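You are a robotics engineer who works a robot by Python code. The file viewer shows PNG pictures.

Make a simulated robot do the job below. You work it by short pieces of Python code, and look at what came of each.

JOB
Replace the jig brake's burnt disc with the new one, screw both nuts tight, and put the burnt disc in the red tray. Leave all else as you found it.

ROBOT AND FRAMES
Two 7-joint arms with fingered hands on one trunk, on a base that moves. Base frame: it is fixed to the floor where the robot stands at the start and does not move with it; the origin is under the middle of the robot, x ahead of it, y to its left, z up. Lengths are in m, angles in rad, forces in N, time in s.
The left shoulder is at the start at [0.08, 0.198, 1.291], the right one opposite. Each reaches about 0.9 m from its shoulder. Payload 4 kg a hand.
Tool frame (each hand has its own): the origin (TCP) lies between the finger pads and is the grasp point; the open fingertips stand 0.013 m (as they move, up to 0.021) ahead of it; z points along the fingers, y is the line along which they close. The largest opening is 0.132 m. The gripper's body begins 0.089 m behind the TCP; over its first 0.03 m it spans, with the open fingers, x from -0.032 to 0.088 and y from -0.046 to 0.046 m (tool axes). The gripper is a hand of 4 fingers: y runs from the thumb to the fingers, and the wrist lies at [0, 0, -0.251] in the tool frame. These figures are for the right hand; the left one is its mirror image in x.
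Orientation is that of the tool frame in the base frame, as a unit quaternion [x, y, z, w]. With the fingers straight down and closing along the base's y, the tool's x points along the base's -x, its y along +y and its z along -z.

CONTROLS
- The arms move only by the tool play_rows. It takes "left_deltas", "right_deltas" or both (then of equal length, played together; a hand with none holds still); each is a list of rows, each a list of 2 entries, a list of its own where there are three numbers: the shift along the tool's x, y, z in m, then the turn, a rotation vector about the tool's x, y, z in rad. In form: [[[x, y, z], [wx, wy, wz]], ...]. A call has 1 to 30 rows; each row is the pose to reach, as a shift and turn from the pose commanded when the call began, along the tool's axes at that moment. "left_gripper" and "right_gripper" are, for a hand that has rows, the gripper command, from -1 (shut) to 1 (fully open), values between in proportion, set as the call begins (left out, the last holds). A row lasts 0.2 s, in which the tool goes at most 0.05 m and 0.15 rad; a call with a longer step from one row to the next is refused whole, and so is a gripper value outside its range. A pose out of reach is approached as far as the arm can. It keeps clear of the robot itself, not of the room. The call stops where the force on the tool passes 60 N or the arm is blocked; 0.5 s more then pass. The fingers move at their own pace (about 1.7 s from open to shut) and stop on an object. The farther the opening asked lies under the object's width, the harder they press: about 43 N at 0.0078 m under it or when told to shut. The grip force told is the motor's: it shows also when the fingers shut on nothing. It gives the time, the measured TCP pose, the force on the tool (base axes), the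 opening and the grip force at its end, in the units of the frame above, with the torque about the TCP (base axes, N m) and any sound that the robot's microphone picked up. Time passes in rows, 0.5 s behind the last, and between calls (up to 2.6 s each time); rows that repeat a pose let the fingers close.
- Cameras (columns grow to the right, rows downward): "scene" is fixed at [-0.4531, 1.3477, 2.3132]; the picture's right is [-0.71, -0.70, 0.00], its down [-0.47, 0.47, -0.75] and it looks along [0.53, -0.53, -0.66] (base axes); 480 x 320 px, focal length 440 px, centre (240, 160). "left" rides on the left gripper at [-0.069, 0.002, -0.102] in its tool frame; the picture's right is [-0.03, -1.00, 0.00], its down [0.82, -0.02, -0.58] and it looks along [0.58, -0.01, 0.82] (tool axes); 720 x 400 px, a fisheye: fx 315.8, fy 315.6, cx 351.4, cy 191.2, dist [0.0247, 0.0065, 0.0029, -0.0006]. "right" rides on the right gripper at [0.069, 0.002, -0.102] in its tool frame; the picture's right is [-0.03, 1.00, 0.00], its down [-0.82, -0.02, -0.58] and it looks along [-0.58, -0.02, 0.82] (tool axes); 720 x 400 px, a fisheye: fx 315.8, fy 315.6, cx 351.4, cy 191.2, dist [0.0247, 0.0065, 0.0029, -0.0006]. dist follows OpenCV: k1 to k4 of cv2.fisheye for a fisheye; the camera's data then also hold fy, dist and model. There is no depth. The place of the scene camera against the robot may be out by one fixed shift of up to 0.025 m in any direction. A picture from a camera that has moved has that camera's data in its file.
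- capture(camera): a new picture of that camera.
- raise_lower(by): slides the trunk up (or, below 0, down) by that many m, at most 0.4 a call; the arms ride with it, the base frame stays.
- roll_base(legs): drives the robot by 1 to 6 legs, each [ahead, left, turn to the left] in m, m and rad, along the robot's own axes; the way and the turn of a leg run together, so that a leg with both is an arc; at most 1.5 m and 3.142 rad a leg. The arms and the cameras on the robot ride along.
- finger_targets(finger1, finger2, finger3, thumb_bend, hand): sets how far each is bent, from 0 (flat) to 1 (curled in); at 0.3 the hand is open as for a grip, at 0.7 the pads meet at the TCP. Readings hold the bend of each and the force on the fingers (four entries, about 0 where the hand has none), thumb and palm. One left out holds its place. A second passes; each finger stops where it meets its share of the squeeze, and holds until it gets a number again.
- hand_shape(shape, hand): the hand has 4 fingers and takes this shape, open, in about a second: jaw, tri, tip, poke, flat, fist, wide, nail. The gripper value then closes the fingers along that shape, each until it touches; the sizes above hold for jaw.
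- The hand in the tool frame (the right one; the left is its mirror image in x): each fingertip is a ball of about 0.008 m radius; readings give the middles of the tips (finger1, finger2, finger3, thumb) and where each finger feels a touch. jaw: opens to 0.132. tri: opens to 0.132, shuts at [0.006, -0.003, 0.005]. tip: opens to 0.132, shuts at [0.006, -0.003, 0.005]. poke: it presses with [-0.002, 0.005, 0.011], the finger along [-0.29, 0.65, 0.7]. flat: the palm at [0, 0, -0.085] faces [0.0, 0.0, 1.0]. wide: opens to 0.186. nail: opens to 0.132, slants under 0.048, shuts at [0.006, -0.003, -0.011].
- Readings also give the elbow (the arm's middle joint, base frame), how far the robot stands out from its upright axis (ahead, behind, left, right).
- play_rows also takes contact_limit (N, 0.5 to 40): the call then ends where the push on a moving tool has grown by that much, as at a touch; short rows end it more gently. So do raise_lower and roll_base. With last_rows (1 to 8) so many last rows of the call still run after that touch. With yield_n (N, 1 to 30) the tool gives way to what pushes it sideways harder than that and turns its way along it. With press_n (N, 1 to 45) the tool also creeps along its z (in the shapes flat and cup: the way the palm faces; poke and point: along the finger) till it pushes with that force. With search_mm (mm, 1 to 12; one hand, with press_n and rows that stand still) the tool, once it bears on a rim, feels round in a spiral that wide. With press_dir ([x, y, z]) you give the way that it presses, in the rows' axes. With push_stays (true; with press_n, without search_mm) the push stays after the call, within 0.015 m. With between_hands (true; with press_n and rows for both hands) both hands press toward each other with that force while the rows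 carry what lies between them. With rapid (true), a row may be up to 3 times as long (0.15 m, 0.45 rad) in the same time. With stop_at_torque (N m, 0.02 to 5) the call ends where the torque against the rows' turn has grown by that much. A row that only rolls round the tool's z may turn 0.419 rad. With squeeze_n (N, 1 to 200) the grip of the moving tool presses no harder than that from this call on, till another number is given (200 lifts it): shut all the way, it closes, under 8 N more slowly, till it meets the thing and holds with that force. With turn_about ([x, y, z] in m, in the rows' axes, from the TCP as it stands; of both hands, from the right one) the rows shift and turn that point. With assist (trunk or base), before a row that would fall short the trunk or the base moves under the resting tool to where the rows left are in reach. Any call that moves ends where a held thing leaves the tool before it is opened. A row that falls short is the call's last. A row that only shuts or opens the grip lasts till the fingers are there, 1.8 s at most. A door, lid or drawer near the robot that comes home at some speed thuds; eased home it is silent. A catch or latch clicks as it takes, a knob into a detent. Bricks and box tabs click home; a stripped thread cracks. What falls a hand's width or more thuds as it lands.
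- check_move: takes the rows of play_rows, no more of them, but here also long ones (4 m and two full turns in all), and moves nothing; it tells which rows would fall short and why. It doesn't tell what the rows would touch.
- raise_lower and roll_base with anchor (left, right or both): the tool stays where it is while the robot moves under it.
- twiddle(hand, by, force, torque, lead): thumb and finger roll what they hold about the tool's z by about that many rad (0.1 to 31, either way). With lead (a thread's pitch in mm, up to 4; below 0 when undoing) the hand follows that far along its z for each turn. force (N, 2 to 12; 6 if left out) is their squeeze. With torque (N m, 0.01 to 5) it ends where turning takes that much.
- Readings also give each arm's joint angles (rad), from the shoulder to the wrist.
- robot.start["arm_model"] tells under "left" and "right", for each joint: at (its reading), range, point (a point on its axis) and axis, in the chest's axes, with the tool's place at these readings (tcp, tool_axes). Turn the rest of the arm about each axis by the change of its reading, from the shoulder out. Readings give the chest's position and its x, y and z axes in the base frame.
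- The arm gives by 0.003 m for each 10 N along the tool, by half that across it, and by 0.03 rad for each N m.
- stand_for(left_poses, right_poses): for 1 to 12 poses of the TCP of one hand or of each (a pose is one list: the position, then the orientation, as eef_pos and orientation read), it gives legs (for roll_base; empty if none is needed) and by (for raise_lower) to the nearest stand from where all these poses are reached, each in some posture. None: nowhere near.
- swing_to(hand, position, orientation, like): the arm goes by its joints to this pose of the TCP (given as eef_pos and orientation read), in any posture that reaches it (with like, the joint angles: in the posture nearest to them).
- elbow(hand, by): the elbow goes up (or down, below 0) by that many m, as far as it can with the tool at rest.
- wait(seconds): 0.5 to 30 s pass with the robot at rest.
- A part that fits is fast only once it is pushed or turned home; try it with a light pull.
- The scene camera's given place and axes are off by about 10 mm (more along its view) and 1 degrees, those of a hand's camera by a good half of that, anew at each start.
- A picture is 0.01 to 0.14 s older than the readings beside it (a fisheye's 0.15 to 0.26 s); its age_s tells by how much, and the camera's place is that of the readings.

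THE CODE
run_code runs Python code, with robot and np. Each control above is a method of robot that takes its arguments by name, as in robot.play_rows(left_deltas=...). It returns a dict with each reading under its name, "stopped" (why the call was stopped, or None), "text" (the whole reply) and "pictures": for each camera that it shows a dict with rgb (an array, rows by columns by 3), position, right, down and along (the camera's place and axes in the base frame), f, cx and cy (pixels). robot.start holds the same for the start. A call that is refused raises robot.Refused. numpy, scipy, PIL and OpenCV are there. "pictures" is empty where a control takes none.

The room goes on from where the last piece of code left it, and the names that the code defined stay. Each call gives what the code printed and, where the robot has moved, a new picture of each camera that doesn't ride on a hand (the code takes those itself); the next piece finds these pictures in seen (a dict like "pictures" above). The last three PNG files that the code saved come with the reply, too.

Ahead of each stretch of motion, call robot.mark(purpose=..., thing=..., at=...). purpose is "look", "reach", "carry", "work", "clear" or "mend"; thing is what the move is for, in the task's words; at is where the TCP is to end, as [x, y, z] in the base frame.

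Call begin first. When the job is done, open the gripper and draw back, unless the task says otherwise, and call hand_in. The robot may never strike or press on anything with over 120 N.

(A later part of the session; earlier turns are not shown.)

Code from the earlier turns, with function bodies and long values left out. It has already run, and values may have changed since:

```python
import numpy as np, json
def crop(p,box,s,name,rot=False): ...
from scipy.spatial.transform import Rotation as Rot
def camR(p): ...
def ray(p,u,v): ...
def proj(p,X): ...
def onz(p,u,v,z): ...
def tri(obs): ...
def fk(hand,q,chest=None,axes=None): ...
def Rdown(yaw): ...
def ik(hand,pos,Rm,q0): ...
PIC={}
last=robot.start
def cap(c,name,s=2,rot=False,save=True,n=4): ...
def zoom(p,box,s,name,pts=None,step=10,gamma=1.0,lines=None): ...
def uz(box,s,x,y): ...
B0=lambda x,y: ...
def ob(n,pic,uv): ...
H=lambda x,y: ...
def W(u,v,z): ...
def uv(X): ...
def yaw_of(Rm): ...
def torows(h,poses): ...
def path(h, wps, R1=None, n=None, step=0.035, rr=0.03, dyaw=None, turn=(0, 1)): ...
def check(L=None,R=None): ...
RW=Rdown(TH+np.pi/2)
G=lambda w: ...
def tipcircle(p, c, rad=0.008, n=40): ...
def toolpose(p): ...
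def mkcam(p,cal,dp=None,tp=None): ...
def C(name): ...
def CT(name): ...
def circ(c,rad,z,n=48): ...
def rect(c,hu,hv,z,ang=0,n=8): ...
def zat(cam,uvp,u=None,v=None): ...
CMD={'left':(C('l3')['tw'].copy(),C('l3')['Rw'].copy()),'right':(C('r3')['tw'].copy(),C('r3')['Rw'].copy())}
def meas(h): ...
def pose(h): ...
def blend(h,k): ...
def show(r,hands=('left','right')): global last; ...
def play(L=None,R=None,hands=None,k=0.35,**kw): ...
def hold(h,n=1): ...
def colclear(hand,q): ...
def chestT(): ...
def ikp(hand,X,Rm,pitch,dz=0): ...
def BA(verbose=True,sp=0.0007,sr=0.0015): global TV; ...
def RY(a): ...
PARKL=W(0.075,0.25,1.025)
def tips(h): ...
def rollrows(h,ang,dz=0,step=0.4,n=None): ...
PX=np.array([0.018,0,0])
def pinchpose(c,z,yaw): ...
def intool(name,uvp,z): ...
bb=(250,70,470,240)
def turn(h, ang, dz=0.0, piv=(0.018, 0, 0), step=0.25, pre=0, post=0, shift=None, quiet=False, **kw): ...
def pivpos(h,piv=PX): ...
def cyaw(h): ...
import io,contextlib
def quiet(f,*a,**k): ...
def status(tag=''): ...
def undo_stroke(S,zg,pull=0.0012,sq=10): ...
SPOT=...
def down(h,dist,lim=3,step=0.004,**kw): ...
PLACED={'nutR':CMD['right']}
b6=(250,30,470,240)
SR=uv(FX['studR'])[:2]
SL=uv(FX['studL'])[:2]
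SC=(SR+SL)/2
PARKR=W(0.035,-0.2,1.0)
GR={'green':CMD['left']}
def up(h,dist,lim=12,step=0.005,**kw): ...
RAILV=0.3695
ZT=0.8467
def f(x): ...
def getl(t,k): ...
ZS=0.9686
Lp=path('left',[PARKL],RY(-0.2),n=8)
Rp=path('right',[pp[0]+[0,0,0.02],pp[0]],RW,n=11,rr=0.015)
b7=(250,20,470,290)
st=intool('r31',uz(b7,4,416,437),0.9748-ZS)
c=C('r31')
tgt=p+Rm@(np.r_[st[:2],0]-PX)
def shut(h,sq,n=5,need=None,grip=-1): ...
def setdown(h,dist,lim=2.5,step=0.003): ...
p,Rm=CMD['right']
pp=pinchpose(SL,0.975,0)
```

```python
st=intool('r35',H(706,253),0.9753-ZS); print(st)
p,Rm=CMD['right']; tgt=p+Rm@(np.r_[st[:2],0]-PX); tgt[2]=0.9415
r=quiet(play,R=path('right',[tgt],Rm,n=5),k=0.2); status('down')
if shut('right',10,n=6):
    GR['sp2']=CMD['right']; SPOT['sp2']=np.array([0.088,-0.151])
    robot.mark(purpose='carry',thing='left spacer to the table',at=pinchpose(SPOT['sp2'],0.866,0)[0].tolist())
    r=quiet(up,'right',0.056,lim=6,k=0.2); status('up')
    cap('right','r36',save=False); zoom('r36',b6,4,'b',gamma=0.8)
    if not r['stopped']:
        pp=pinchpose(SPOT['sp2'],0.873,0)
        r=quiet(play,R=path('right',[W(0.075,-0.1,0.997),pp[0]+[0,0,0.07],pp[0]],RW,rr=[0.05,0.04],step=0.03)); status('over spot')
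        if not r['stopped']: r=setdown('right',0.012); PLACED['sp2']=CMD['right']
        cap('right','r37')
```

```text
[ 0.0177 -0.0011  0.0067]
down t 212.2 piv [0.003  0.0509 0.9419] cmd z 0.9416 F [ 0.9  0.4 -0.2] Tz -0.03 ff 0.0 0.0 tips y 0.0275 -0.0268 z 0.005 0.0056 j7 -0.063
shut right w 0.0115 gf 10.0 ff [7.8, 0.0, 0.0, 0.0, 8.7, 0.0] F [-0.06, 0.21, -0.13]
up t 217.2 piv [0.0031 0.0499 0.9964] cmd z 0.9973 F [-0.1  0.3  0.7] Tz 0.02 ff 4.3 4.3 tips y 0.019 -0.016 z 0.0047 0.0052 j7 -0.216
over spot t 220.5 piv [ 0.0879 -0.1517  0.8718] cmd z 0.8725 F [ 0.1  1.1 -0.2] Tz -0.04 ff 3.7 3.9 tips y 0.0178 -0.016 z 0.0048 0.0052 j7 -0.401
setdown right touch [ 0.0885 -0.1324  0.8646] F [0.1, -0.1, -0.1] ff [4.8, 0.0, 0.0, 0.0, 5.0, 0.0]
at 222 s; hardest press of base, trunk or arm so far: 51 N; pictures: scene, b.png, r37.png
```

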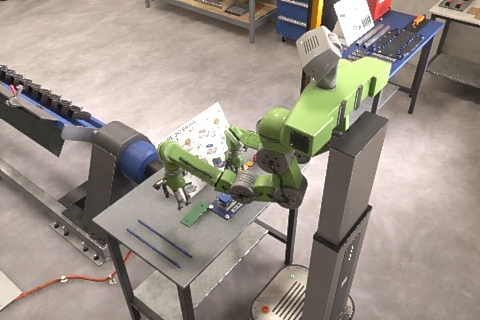

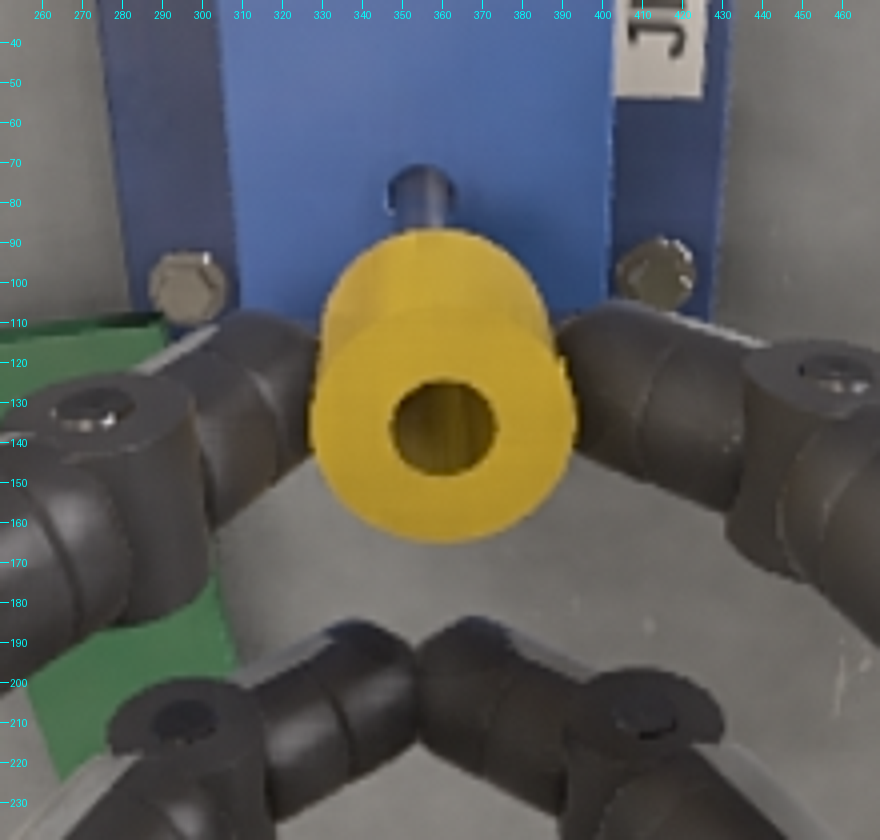

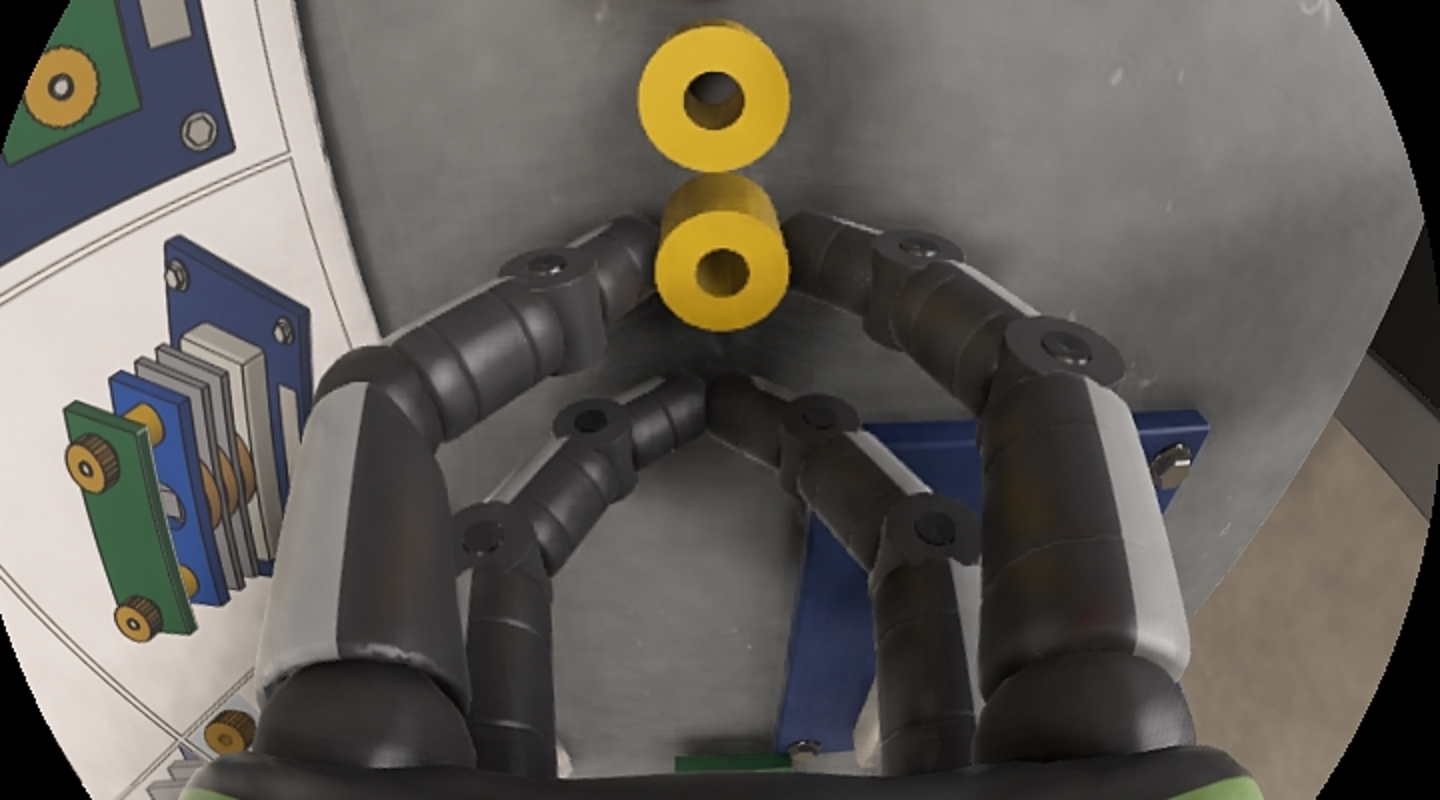

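```python
p,Rm=CMD['right']
robot.mark(purpose='clear',thing='left spacer on the table',at=PARKR.tolist())
r=quiet(play,R=[(p+[0,0,0.0005],Rm)]*3+path('right',[p+[0,0,0.06],PARKR],RW,rr=0.03,n=8),right_gripper=G(0.036))
robot.mark(purpose='reach',thing='blue pressure plate',at=W(*SC,0.923).tolist())
r=play(L=path('left',[W(0.05,0.12,1.015),W(*SC,1.0),W(*SC,0.96)],RW,rr=[0.06,0.025]))
cap('left','l38'); cap('right','r38')
```

```text
t 228.9 stopped None chest z 1.3853
left uvz [ 0.0034 -0.0022  0.96  ] (cmd [ 0.0027 -0.0017  0.96  ] ) yaw -0.006 tilt [-0.001  0.002] F [0.6, 0.9, 0.6] T [0.01, -0.02, -0.03] w 0.0721 gf 0.1 ff [0.1, 0.1, 0.0, 0.0, 0.0, 0.0] q [-0.375, -0.517, 1.075, 1.443, 2.014, 2.672, -0.757]
  >> hardest press of base, trunk or arm so far: 51 N | stops so far: 1
at 229 s; hardest press of base, trunk or arm so far: 51 N; pictures: scene, l38.png, r38.png
```

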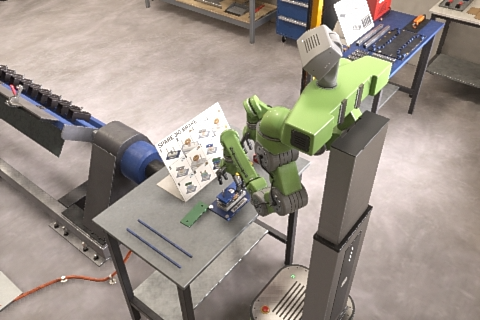

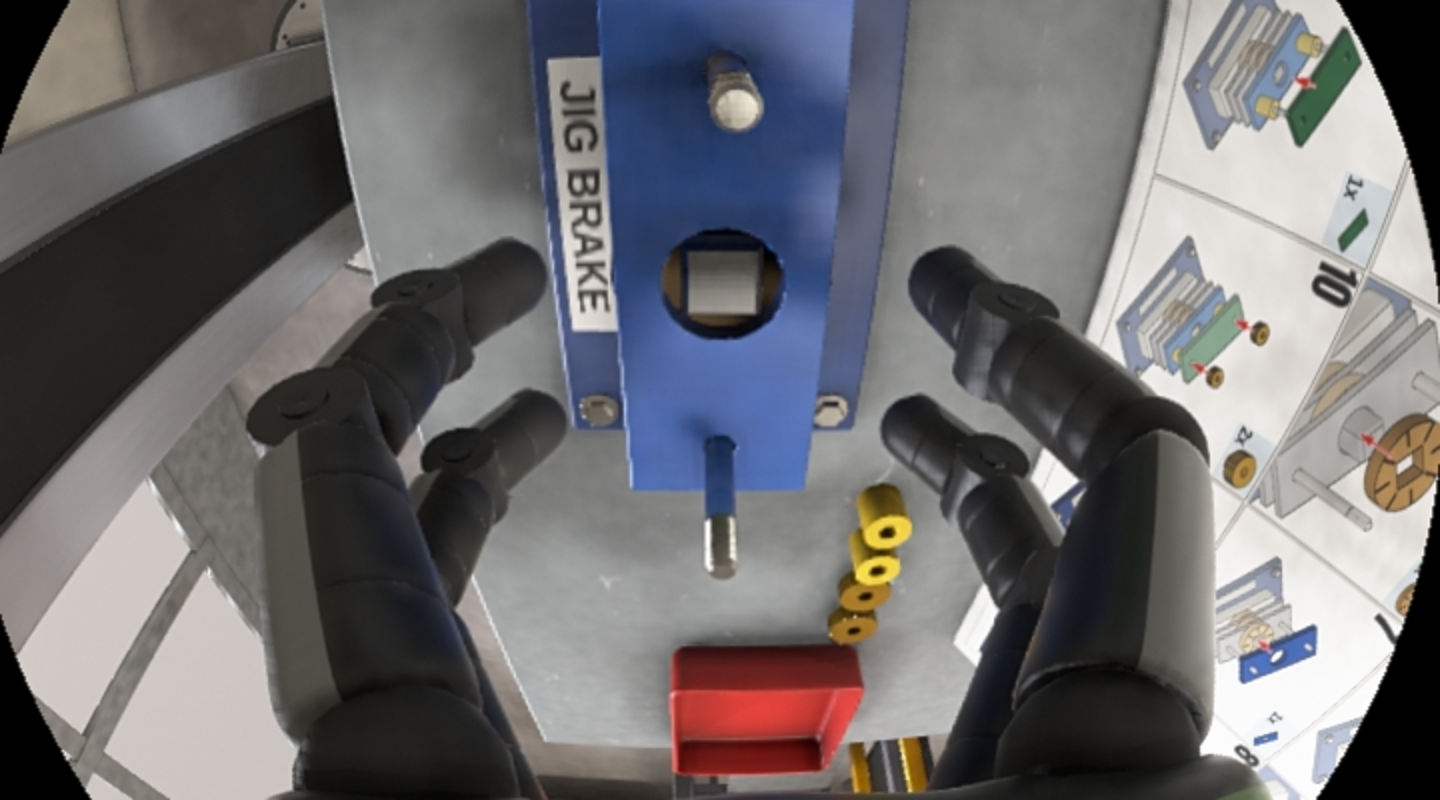

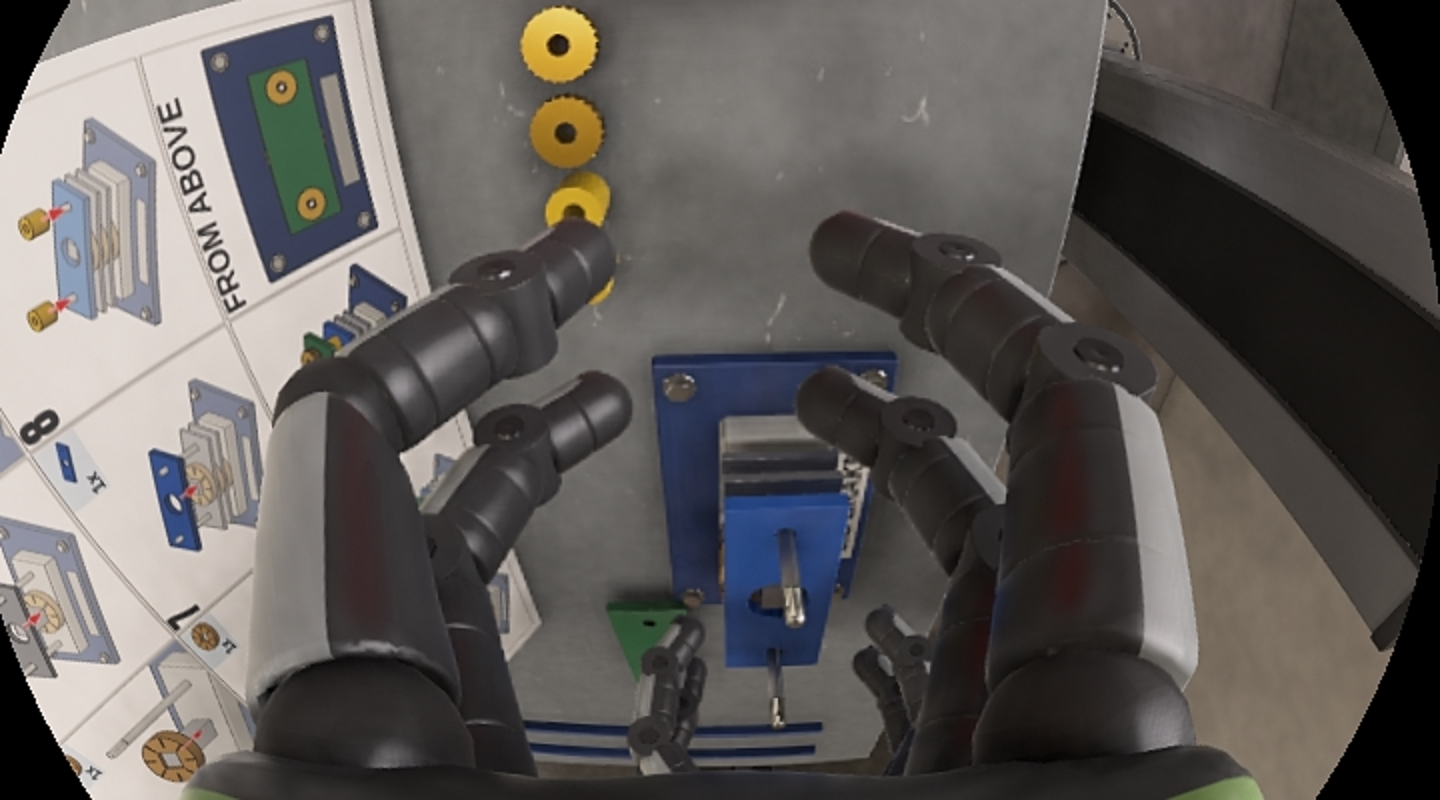

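```python
def studs_tool(name,near,far):
    z=PIC[name].get('tp',toolpose(PIC[name]))[0][2]-ZS
    return intool(name,near,z),intool(name,far,z)
def align(h,A,Bf,a,b,z):
    # move so that tool-frame points (a,b) come where (A,Bf) are now seen; keep the tool upright
    p,Rm=CMD[h]; A,Bf,a,b=[np.array(x,float) for x in (A,Bf,a,b)]
    ang=np.arctan2(*(Bf-A)[[1,0]])-np.arctan2(*(b-a)[[1,0]]); ang=(ang+np.pi)%(2*np.pi)-np.pi
    R1=Rm@Rot.from_rotvec([0,0,ang]).as_matrix()
    t=p+Rm@((A+Bf)/2)-R1@np.r_[((a+b)/2)[:2],((A+Bf)/2)[2]]; t[2]=z
    print('  align shift uv',(uv(t)-uv(p))[:2],'turn %.4f'%-ang,'span %.4f / %.4f'%(np.linalg.norm((Bf-A)[:2]),np.linalg.norm((b-a)[:2])))
    return t,R1
A,Bf=studs_tool('l38',H(736,109),H(721,569)); print(A,Bf)
t,R1=align('left',A,Bf,[-0.052,0,0],[0.052,0,0],0.923)
r=play(L=path('left',[t],R1,n=6),k=0.2)
ok=shut('left',16,n=5,grip=G(0.044)); tips('left')
GR['blue']=CMD['left']
cap('left','l39'); cap('right','r39',save=False); zoom('r39',(300,220,460,380),6,'a',gamma=0.7)
```

```text
[-0.0534  0.0008 -0.0086] [ 0.0505  0.0001 -0.0086]
  align shift uv [-0.0005  0.0015] turn 0.0072 span 0.1039 / 0.1040
t 230.4 stopped None chest z 1.3857
left uvz [ 0.0026 -0.0007  0.9225] (cmd [ 0.0025 -0.0004  0.923 ] ) yaw 0.003 tilt [-0.002  0.002] F [0.3, 0.2, 0.2] T [0.0, 0.01, 0.01] w 0.0721 gf 0.1 ff [0.0, 0.0, 0.1, 0.0, 0.0, 0.1] q [-0.37, -0.482, 0.946, 1.459, 2.162, 2.491, -0.604]
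  >> hardest press of base, trunk or arm so far: 51 N | stops so far: 1
shut left w 0.0492 gf 15.7 ff [13.4, 13.4, 13.2, 0.0, 13.9, 0.0] F [0.11, 0.03, 0.11]
  tips [[-0.0179, 0.0329, 0.0044], [0.0184, 0.0321, 0.0051], [0.018, -0.0327, 0.0049], [-0.0172, -0.0319, 0.0048]] touch [[-0.0186, 0.0266, 0.005], [0.0179, 0.0271, 0.0054], [0.0184, -0.0272, 0.0053], [-0.0175, -0.0269, 0.0045]]
at 232 s; hardest press of base, trunk or arm so far: 51 N; pictures: scene, l39.png, a.png
```

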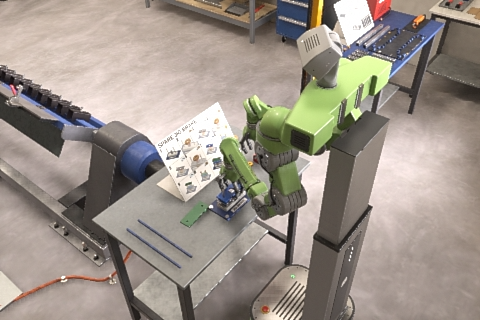

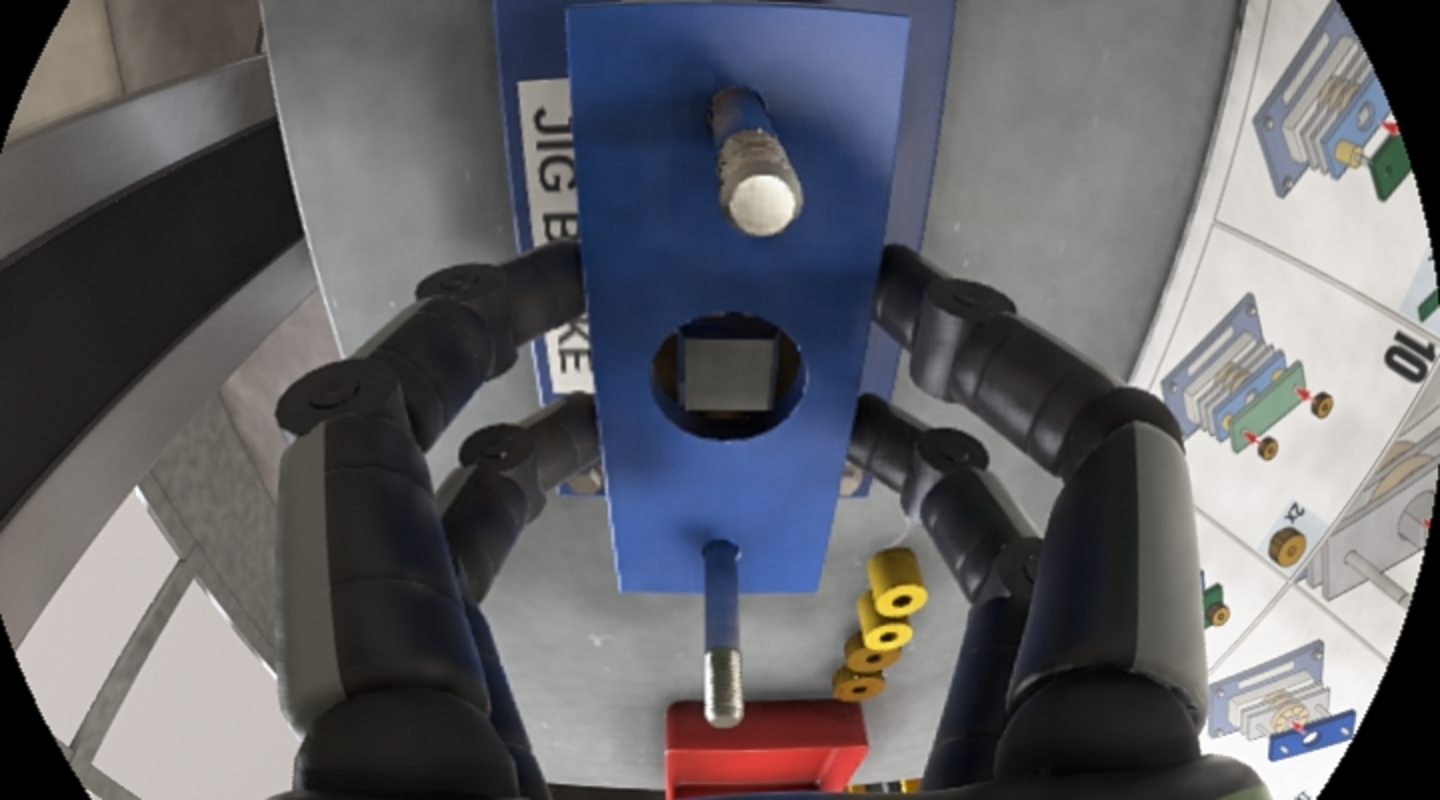

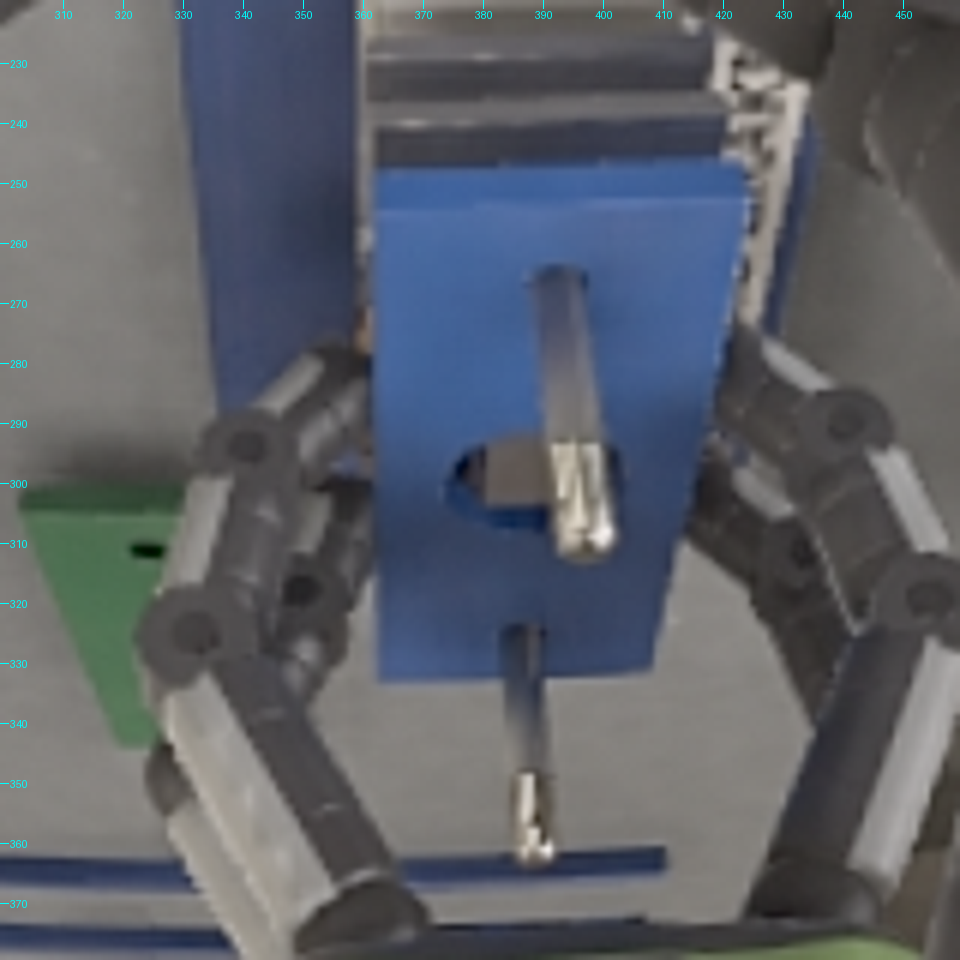

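```python
RU={'blue':0.165,'grey1':0.06}
robot.mark(purpose='carry',thing='blue plate to the rails',at=W(RU['blue'],RAILV,0.862).tolist())
r=up('left',0.072,lim=10,k=0.2)
cap('left','l40',save=False)
if not r['stopped']:
    r=play(L=path('left',[W(0.015,0.11,0.997),W(0.13,0.31,0.93),W(RU['blue'],RAILV,0.905),W(RU['blue'],RAILV,0.882)],RW,rr=[0.05,0.06,0.015],step=0.025)); print(colclear('left',r['left_joint angles'])); tips('left')
cap('left','l41'); cap('right','r41',save=False); zoom('r41',(300,220,460,380),6,'a',gamma=0.7)
```

```text
t 235.9 stopped None chest z 1.3895
left uvz [0.0024 0.     0.9949] (cmd [ 0.0025 -0.0005  0.9949] ) yaw 0.003 tilt [-0.002  0.002] F [-0.8, 0.9, -4.5] T [-0.04, 0.03, 0.0] w 0.0491 gf 15.8 ff [13.5, 13.7, 13.5, 0.1, 13.7, 0.0] q [-0.368, -0.621, 1.318, 1.323, 1.974, 2.719, -0.796]
  >> hardest press of base, trunk or arm so far: 51 N | stops so far: 1
t 241.4 stopped None chest z 1.3893
left uvz [0.1645 0.3695 0.8813] (cmd [0.165  0.3695 0.882 ] ) yaw 0.003 tilt [-0.002 -0.001] F [0.0, 0.4, -3.8] T [-0.01, 0.02, 0.0] w 0.0491 gf 16.3 ff [13.3, 13.6, 13.5, 0.0, 13.7, 0.0] q [0.492, 0.407, 0.546, 0.63, 2.517, 1.925, -1.112]
  >> hardest press of base, trunk or arm so far: 51 N | stops so far: 1
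0.18890328262588876
  tips [[-0.0179, 0.0329, 0.0044], [0.0184, 0.0321, 0.0051], [0.018, -0.0327, 0.0049], [-0.0172, -0.0319, 0.0048]] touch [[-0.0188, 0.0276, 0.0041], [0.018, 0.0275, 0.0054], [0.0181, -0.0265, 0.0051], [-0.0187, -0.0268, 0.0045]]
at 241 s; hardest press of base, trunk or arm so far: 51 N; pictures: scene, l41.png, a.png
```

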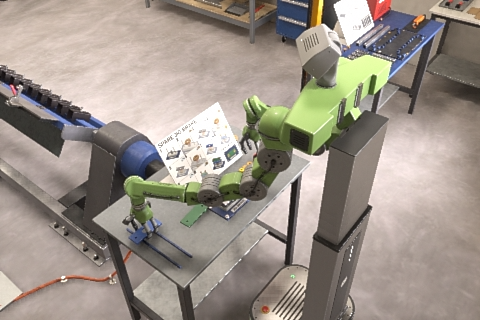

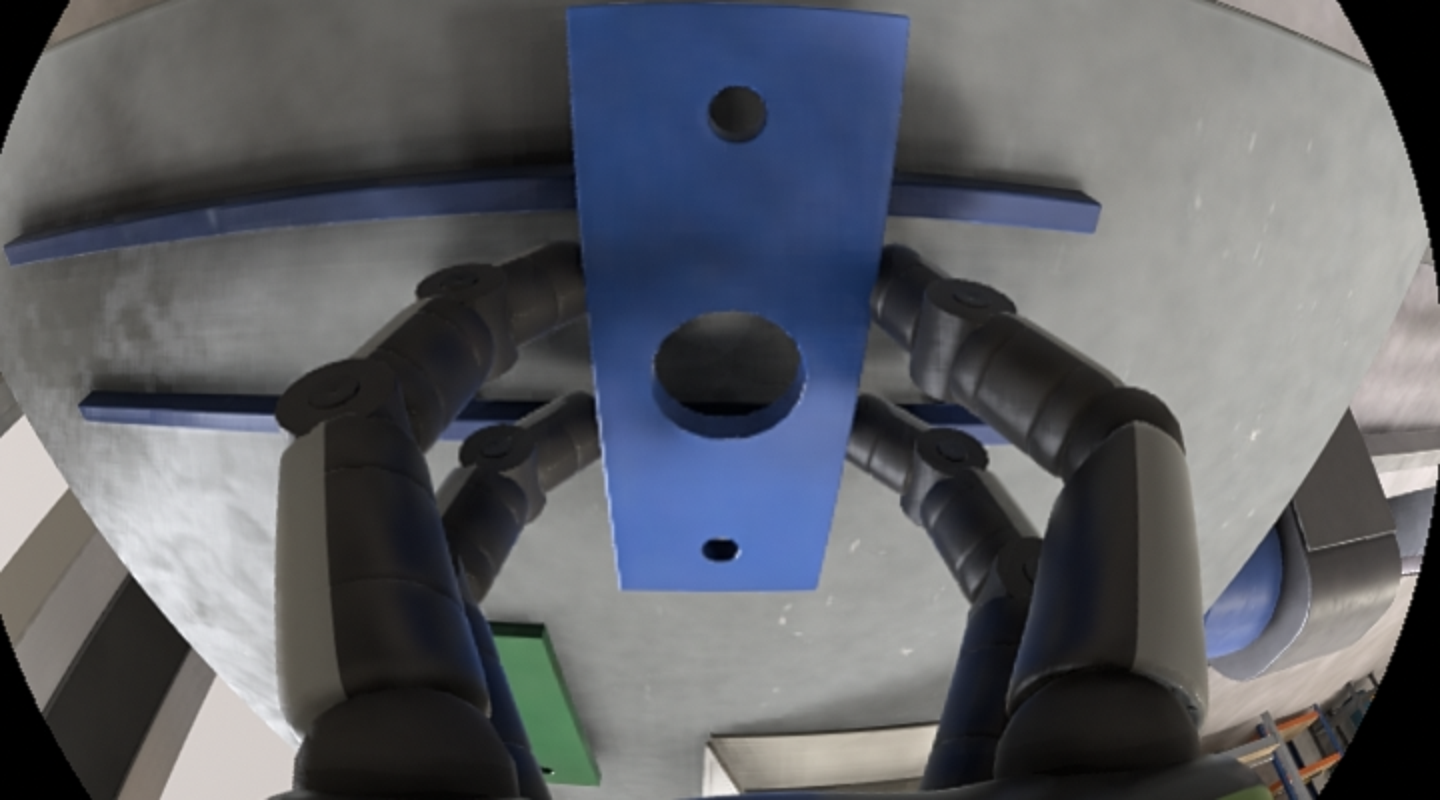

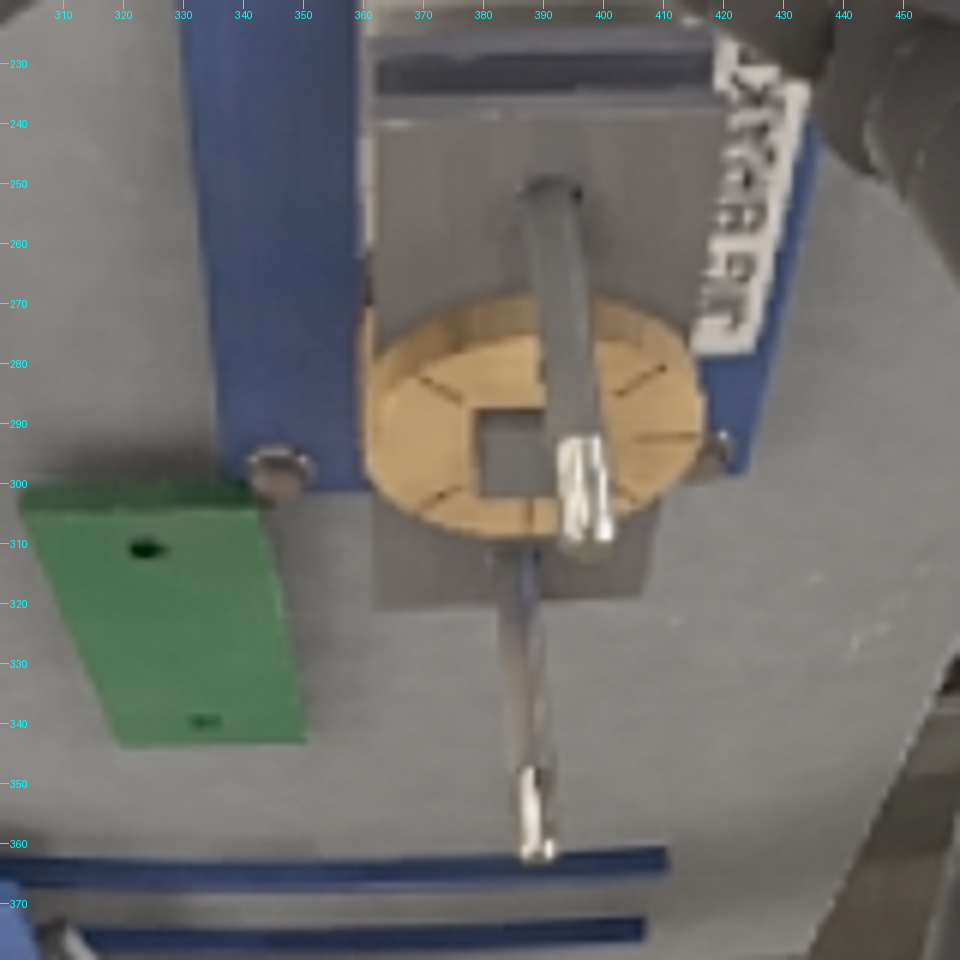

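```python
zoom('l41',(430,70,570,240),7,'a',gamma=0.6); zoom('l41',(200,70,320,240),7,'b',gamma=0.6)
c=C('l41')
print([uv(onz(c,*H(x,y),0.8547)) for x,y in [(560,179),(560,209),(920,184),(920,216),(490,420),(455,440),(930,422),(990,443)]])
print([uv(onz(c,*H(x,y),ZT)) for x,y in [(560,166),(920,171),(490,401),(930,404)]])
```

```text
[array([0.1283, 0.4015, 0.8547]), array([0.1277, 0.3947, 0.8547]), array([0.2062, 0.4027, 0.8547]), array([0.2074, 0.3952, 0.8547]), array([0.1017, 0.3354, 0.8547]), array([0.0895, 0.3278, 0.8547]), array([0.2223, 0.3368, 0.8547]), array([0.2433, 0.329 , 0.8547])]
[array([0.1266, 0.4023, 0.8467]), array([0.2086, 0.4035, 0.8467]), array([0.0996, 0.3359, 0.8467]), array([0.2246, 0.337 , 0.8467])]
at 241 s; hardest press of base, trunk or arm so far: 51 N; pictures: a.png, b.png
```

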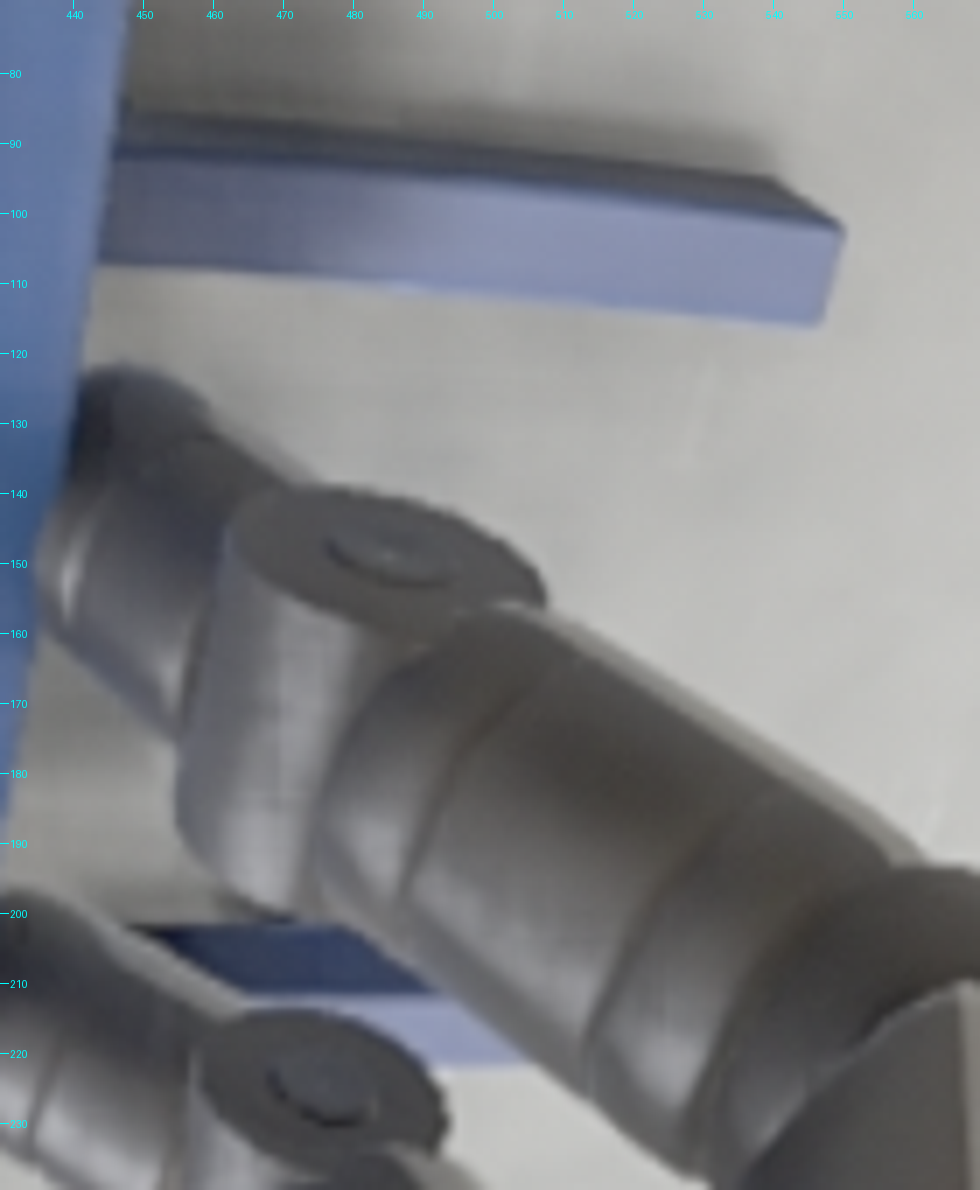

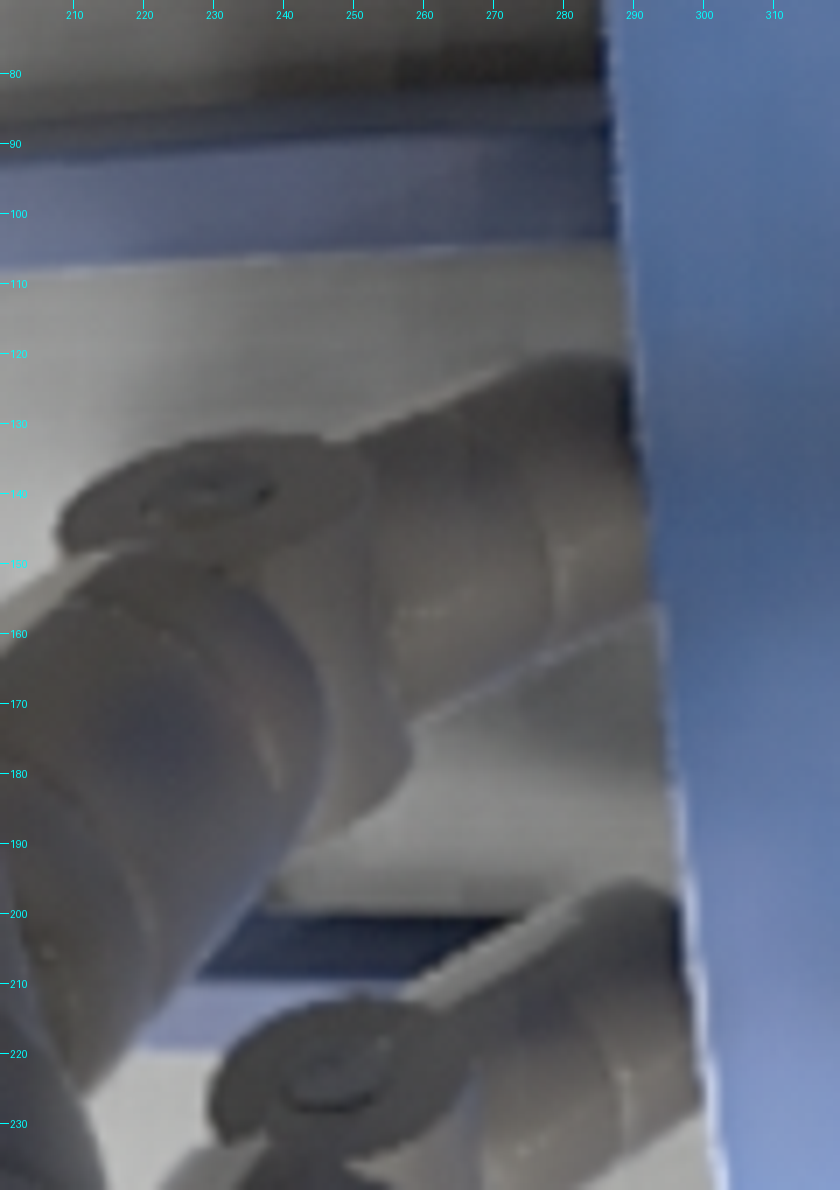

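```python
RAILV=0.3675
p,Rm=CMD['left']; t=W(RU['blue'],RAILV,0.872)
rows=[(p+(t-p)*0.5,Rm),(t,Rm)]+[(t-[0,0,0.003*k],Rm) for k in range(1,5)]
r=play(L=rows,contact_limit=4.5); tips('left'); PLACED['blue']=CMD['left']
cap('left','l42')
```

```text
t 243.2 stopped stopped in row 6 (left hand): the force on the tool changed by as much as was asked; the commanded pose now lies on the row's line, as far along as the tool got chest z 1.3893
left uvz [0.165  0.3678 0.8665] (cmd [0.165  0.3675 0.86  ] ) yaw 0.003 tilt [-0.002  0.   ] F [1.8, -0.2, -2.6] T [0.01, 0.01, 0.0] w 0.0491 gf 16.0 ff [13.9, 13.9, 14.0, 0.1, 14.4, 0.1] q [0.489, 0.428, 0.496, 0.618, 2.545, 1.869, -1.08]
  >> hardest press of base, trunk or arm so far: 51 N | stops so far: 1 | stopped in row 6 (left hand): the force on the tool changed by as much as was asked; the commanded pose now lies on the row's line, as far along as the tool got
  tips [[-0.0179, 0.0329, 0.0044], [0.0184, 0.0321, 0.0051], [0.018, -0.0327, 0.0049], [-0.0172, -0.0319, 0.0048]] touch [[-0.0177, 0.026, 0.0046], [0.0182, 0.0272, 0.0046], [0.019, -0.0279, 0.0047], [-0.0179, -0.0266, 0.005]]
at 243 s; hardest press of base, trunk or arm so far: 51 N; pictures: scene, l42.png
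```

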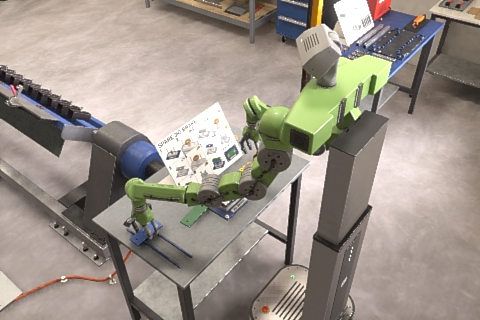

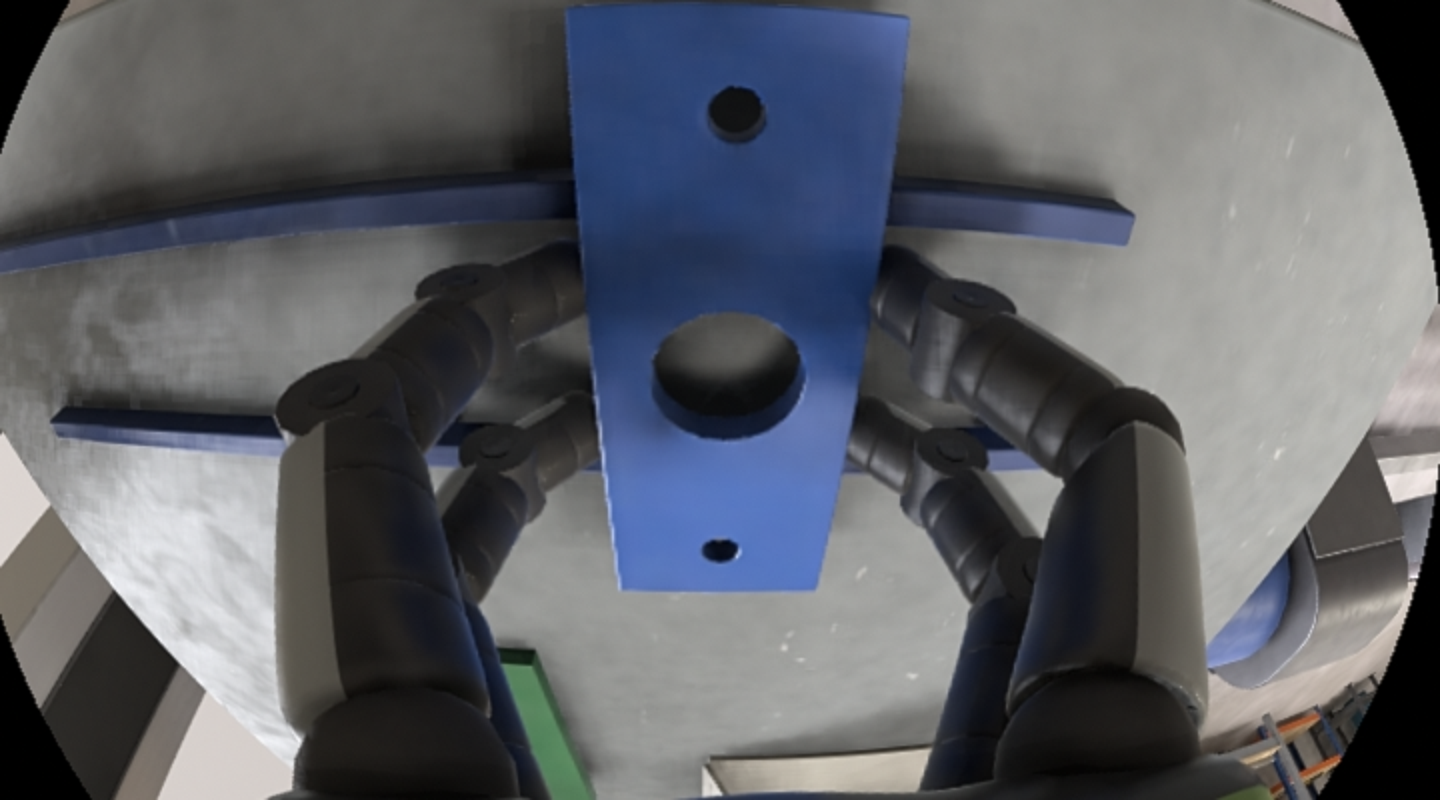

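```python
g3=(300,220,460,380); c=C('r41')
for z in [0.914,0.916,0.918]: print(z,[uv(onz(c,*uz(g3,6,x,y),z))[:2] for x,y in [(363,440),(706,420),(540,333),(520,538)]])
p,Rm=CMD['left']
robot.mark(purpose='clear',thing='blue plate on the rails',at=PARKL.tolist())
r=quiet(play,L=[(p,Rm)]*3+[(p+[0,0,0.006],Rm),(p+[0,0,0.025],Rm)],left_gripper=G(0.072),k=0.2)
cap('left','l43',save=False)
robot.mark(purpose='reach',thing='top disc',at=W(*SC,0.918).tolist())
Lp=path('left',[p+[0,0,0.07],PARKL],RY(-0.2),rr=0.04,n=13)
Rp=path('right',[W(*SC,1.0),W(*SC,0.955)],RW,rr=0.025,n=13)
r=play(Lp,Rp,right_gripper=G(0.066))
cap('right','r44'); cap('left','l44')
```

```text
0.914 [array([ 0.0324, -0.0011]), array([-0.026 , -0.0033]), array([ 0.0041, -0.0293]), array([0.0039, 0.0316])]
0.916 [array([ 0.0325, -0.0039]), array([-0.0254, -0.0061]), array([ 0.0045, -0.0318]), array([0.0042, 0.0285])]
0.918 [array([ 0.0325, -0.0067]), array([-0.0247, -0.0089]), array([ 0.0048, -0.0343]), array([0.0046, 0.0253])]
t 248.9 stopped None chest z 1.391
left uvz [0.0749 0.2505 1.0249] (cmd [0.075 0.25  1.025] ) yaw -0.200 tilt [0.004 0.003] F [0.7, -0.4, -0.8] T [0.01, -0.01, 0.0] w 0.0709 gf 0.0 ff [0.0, 0.1, 0.0, 0.0, 0.0, 0.0] q [0.333, -0.363, 1.44, 0.915, 2.058, 2.621, -1.616]
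right uvz [ 0.0024 -0.0012  0.9552] (cmd [ 0.0027 -0.0017  0.955 ] ) yaw -0.000 tilt [ 0.001 -0.004] F [-0.5, 0.0, -0.1] T [-0.01, -0.01, -0.03] w 0.0651 gf 0.0 ff [0.1, 0.0, 0.0, 0.0, 0.1, 0.0] q [-0.737, -0.206, 1.011, 1.117, 2.168, 2.484, -0.236]
  >> hardest press of base, trunk or arm so far: 51 N | stops so far: 1
at 249 s; hardest press of base, trunk or arm so far: 51 N; pictures: scene, r44.png, l44.png
```

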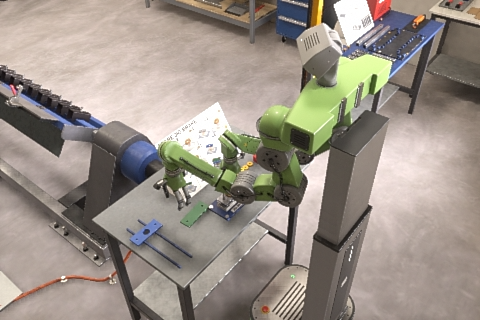

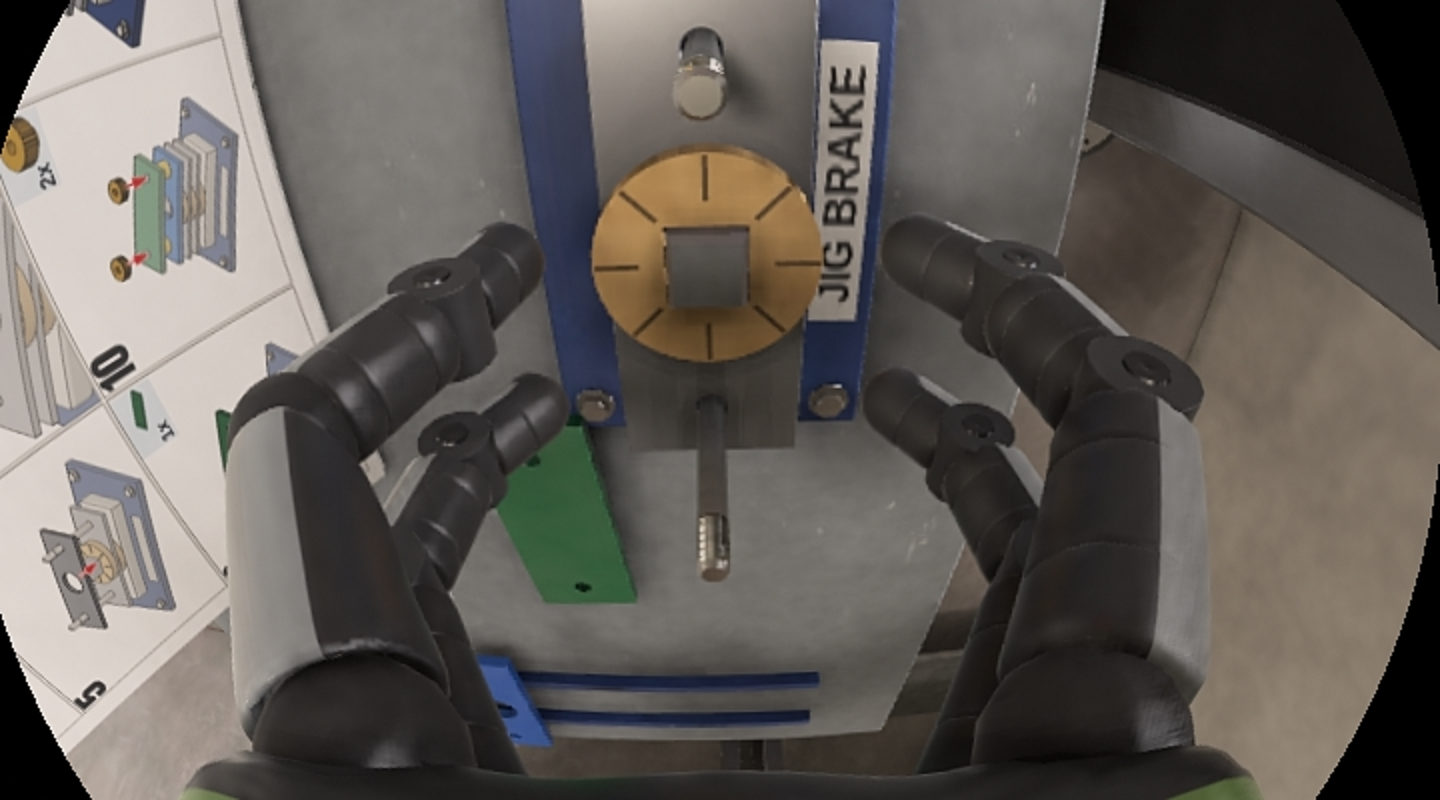

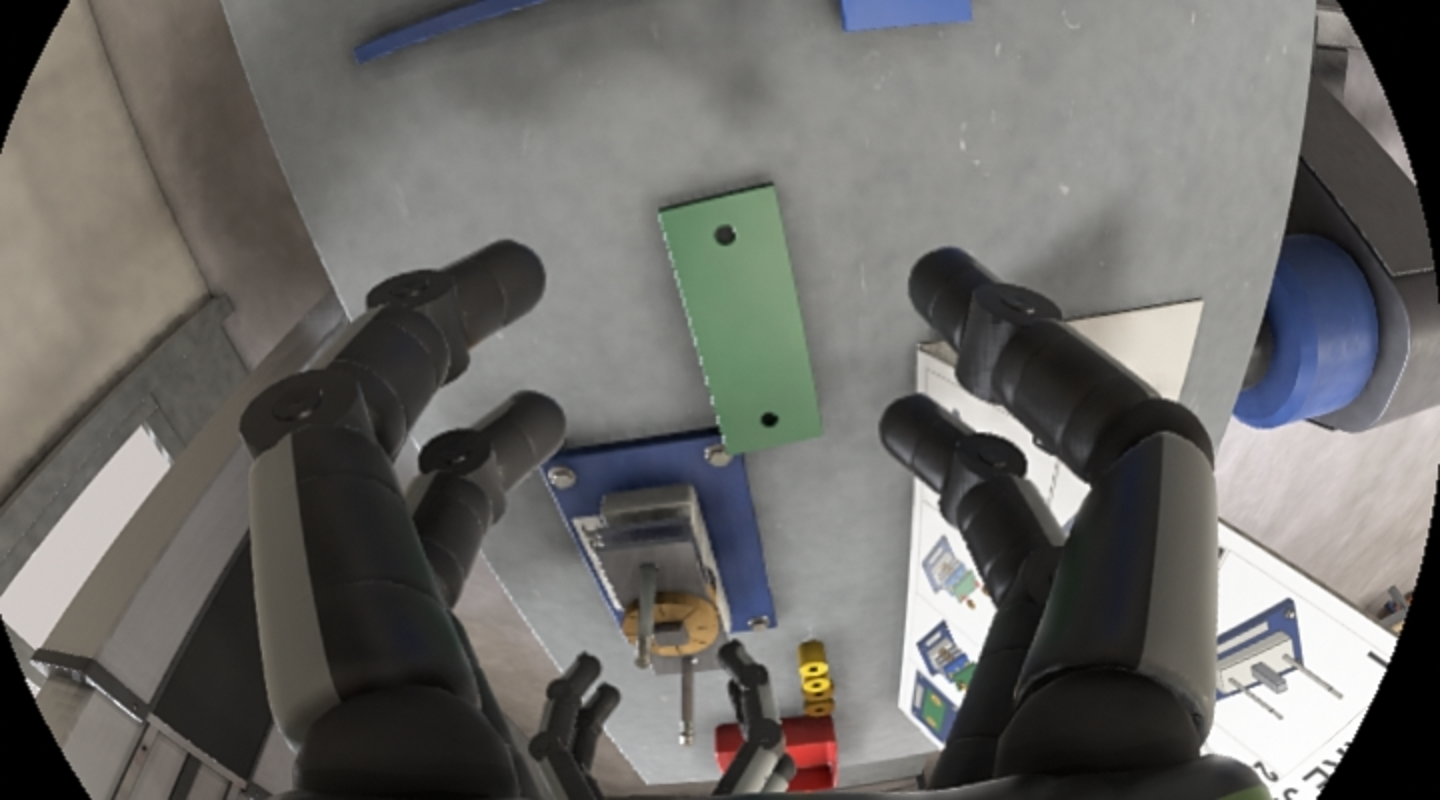

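```python
g4=(285,60,425,195); zoom('r44',g4,8,'a',gamma=0.8)
```

```text
at 249 s; hardest press of base, trunk or arm so far: 51 N; pictures: a.png
```

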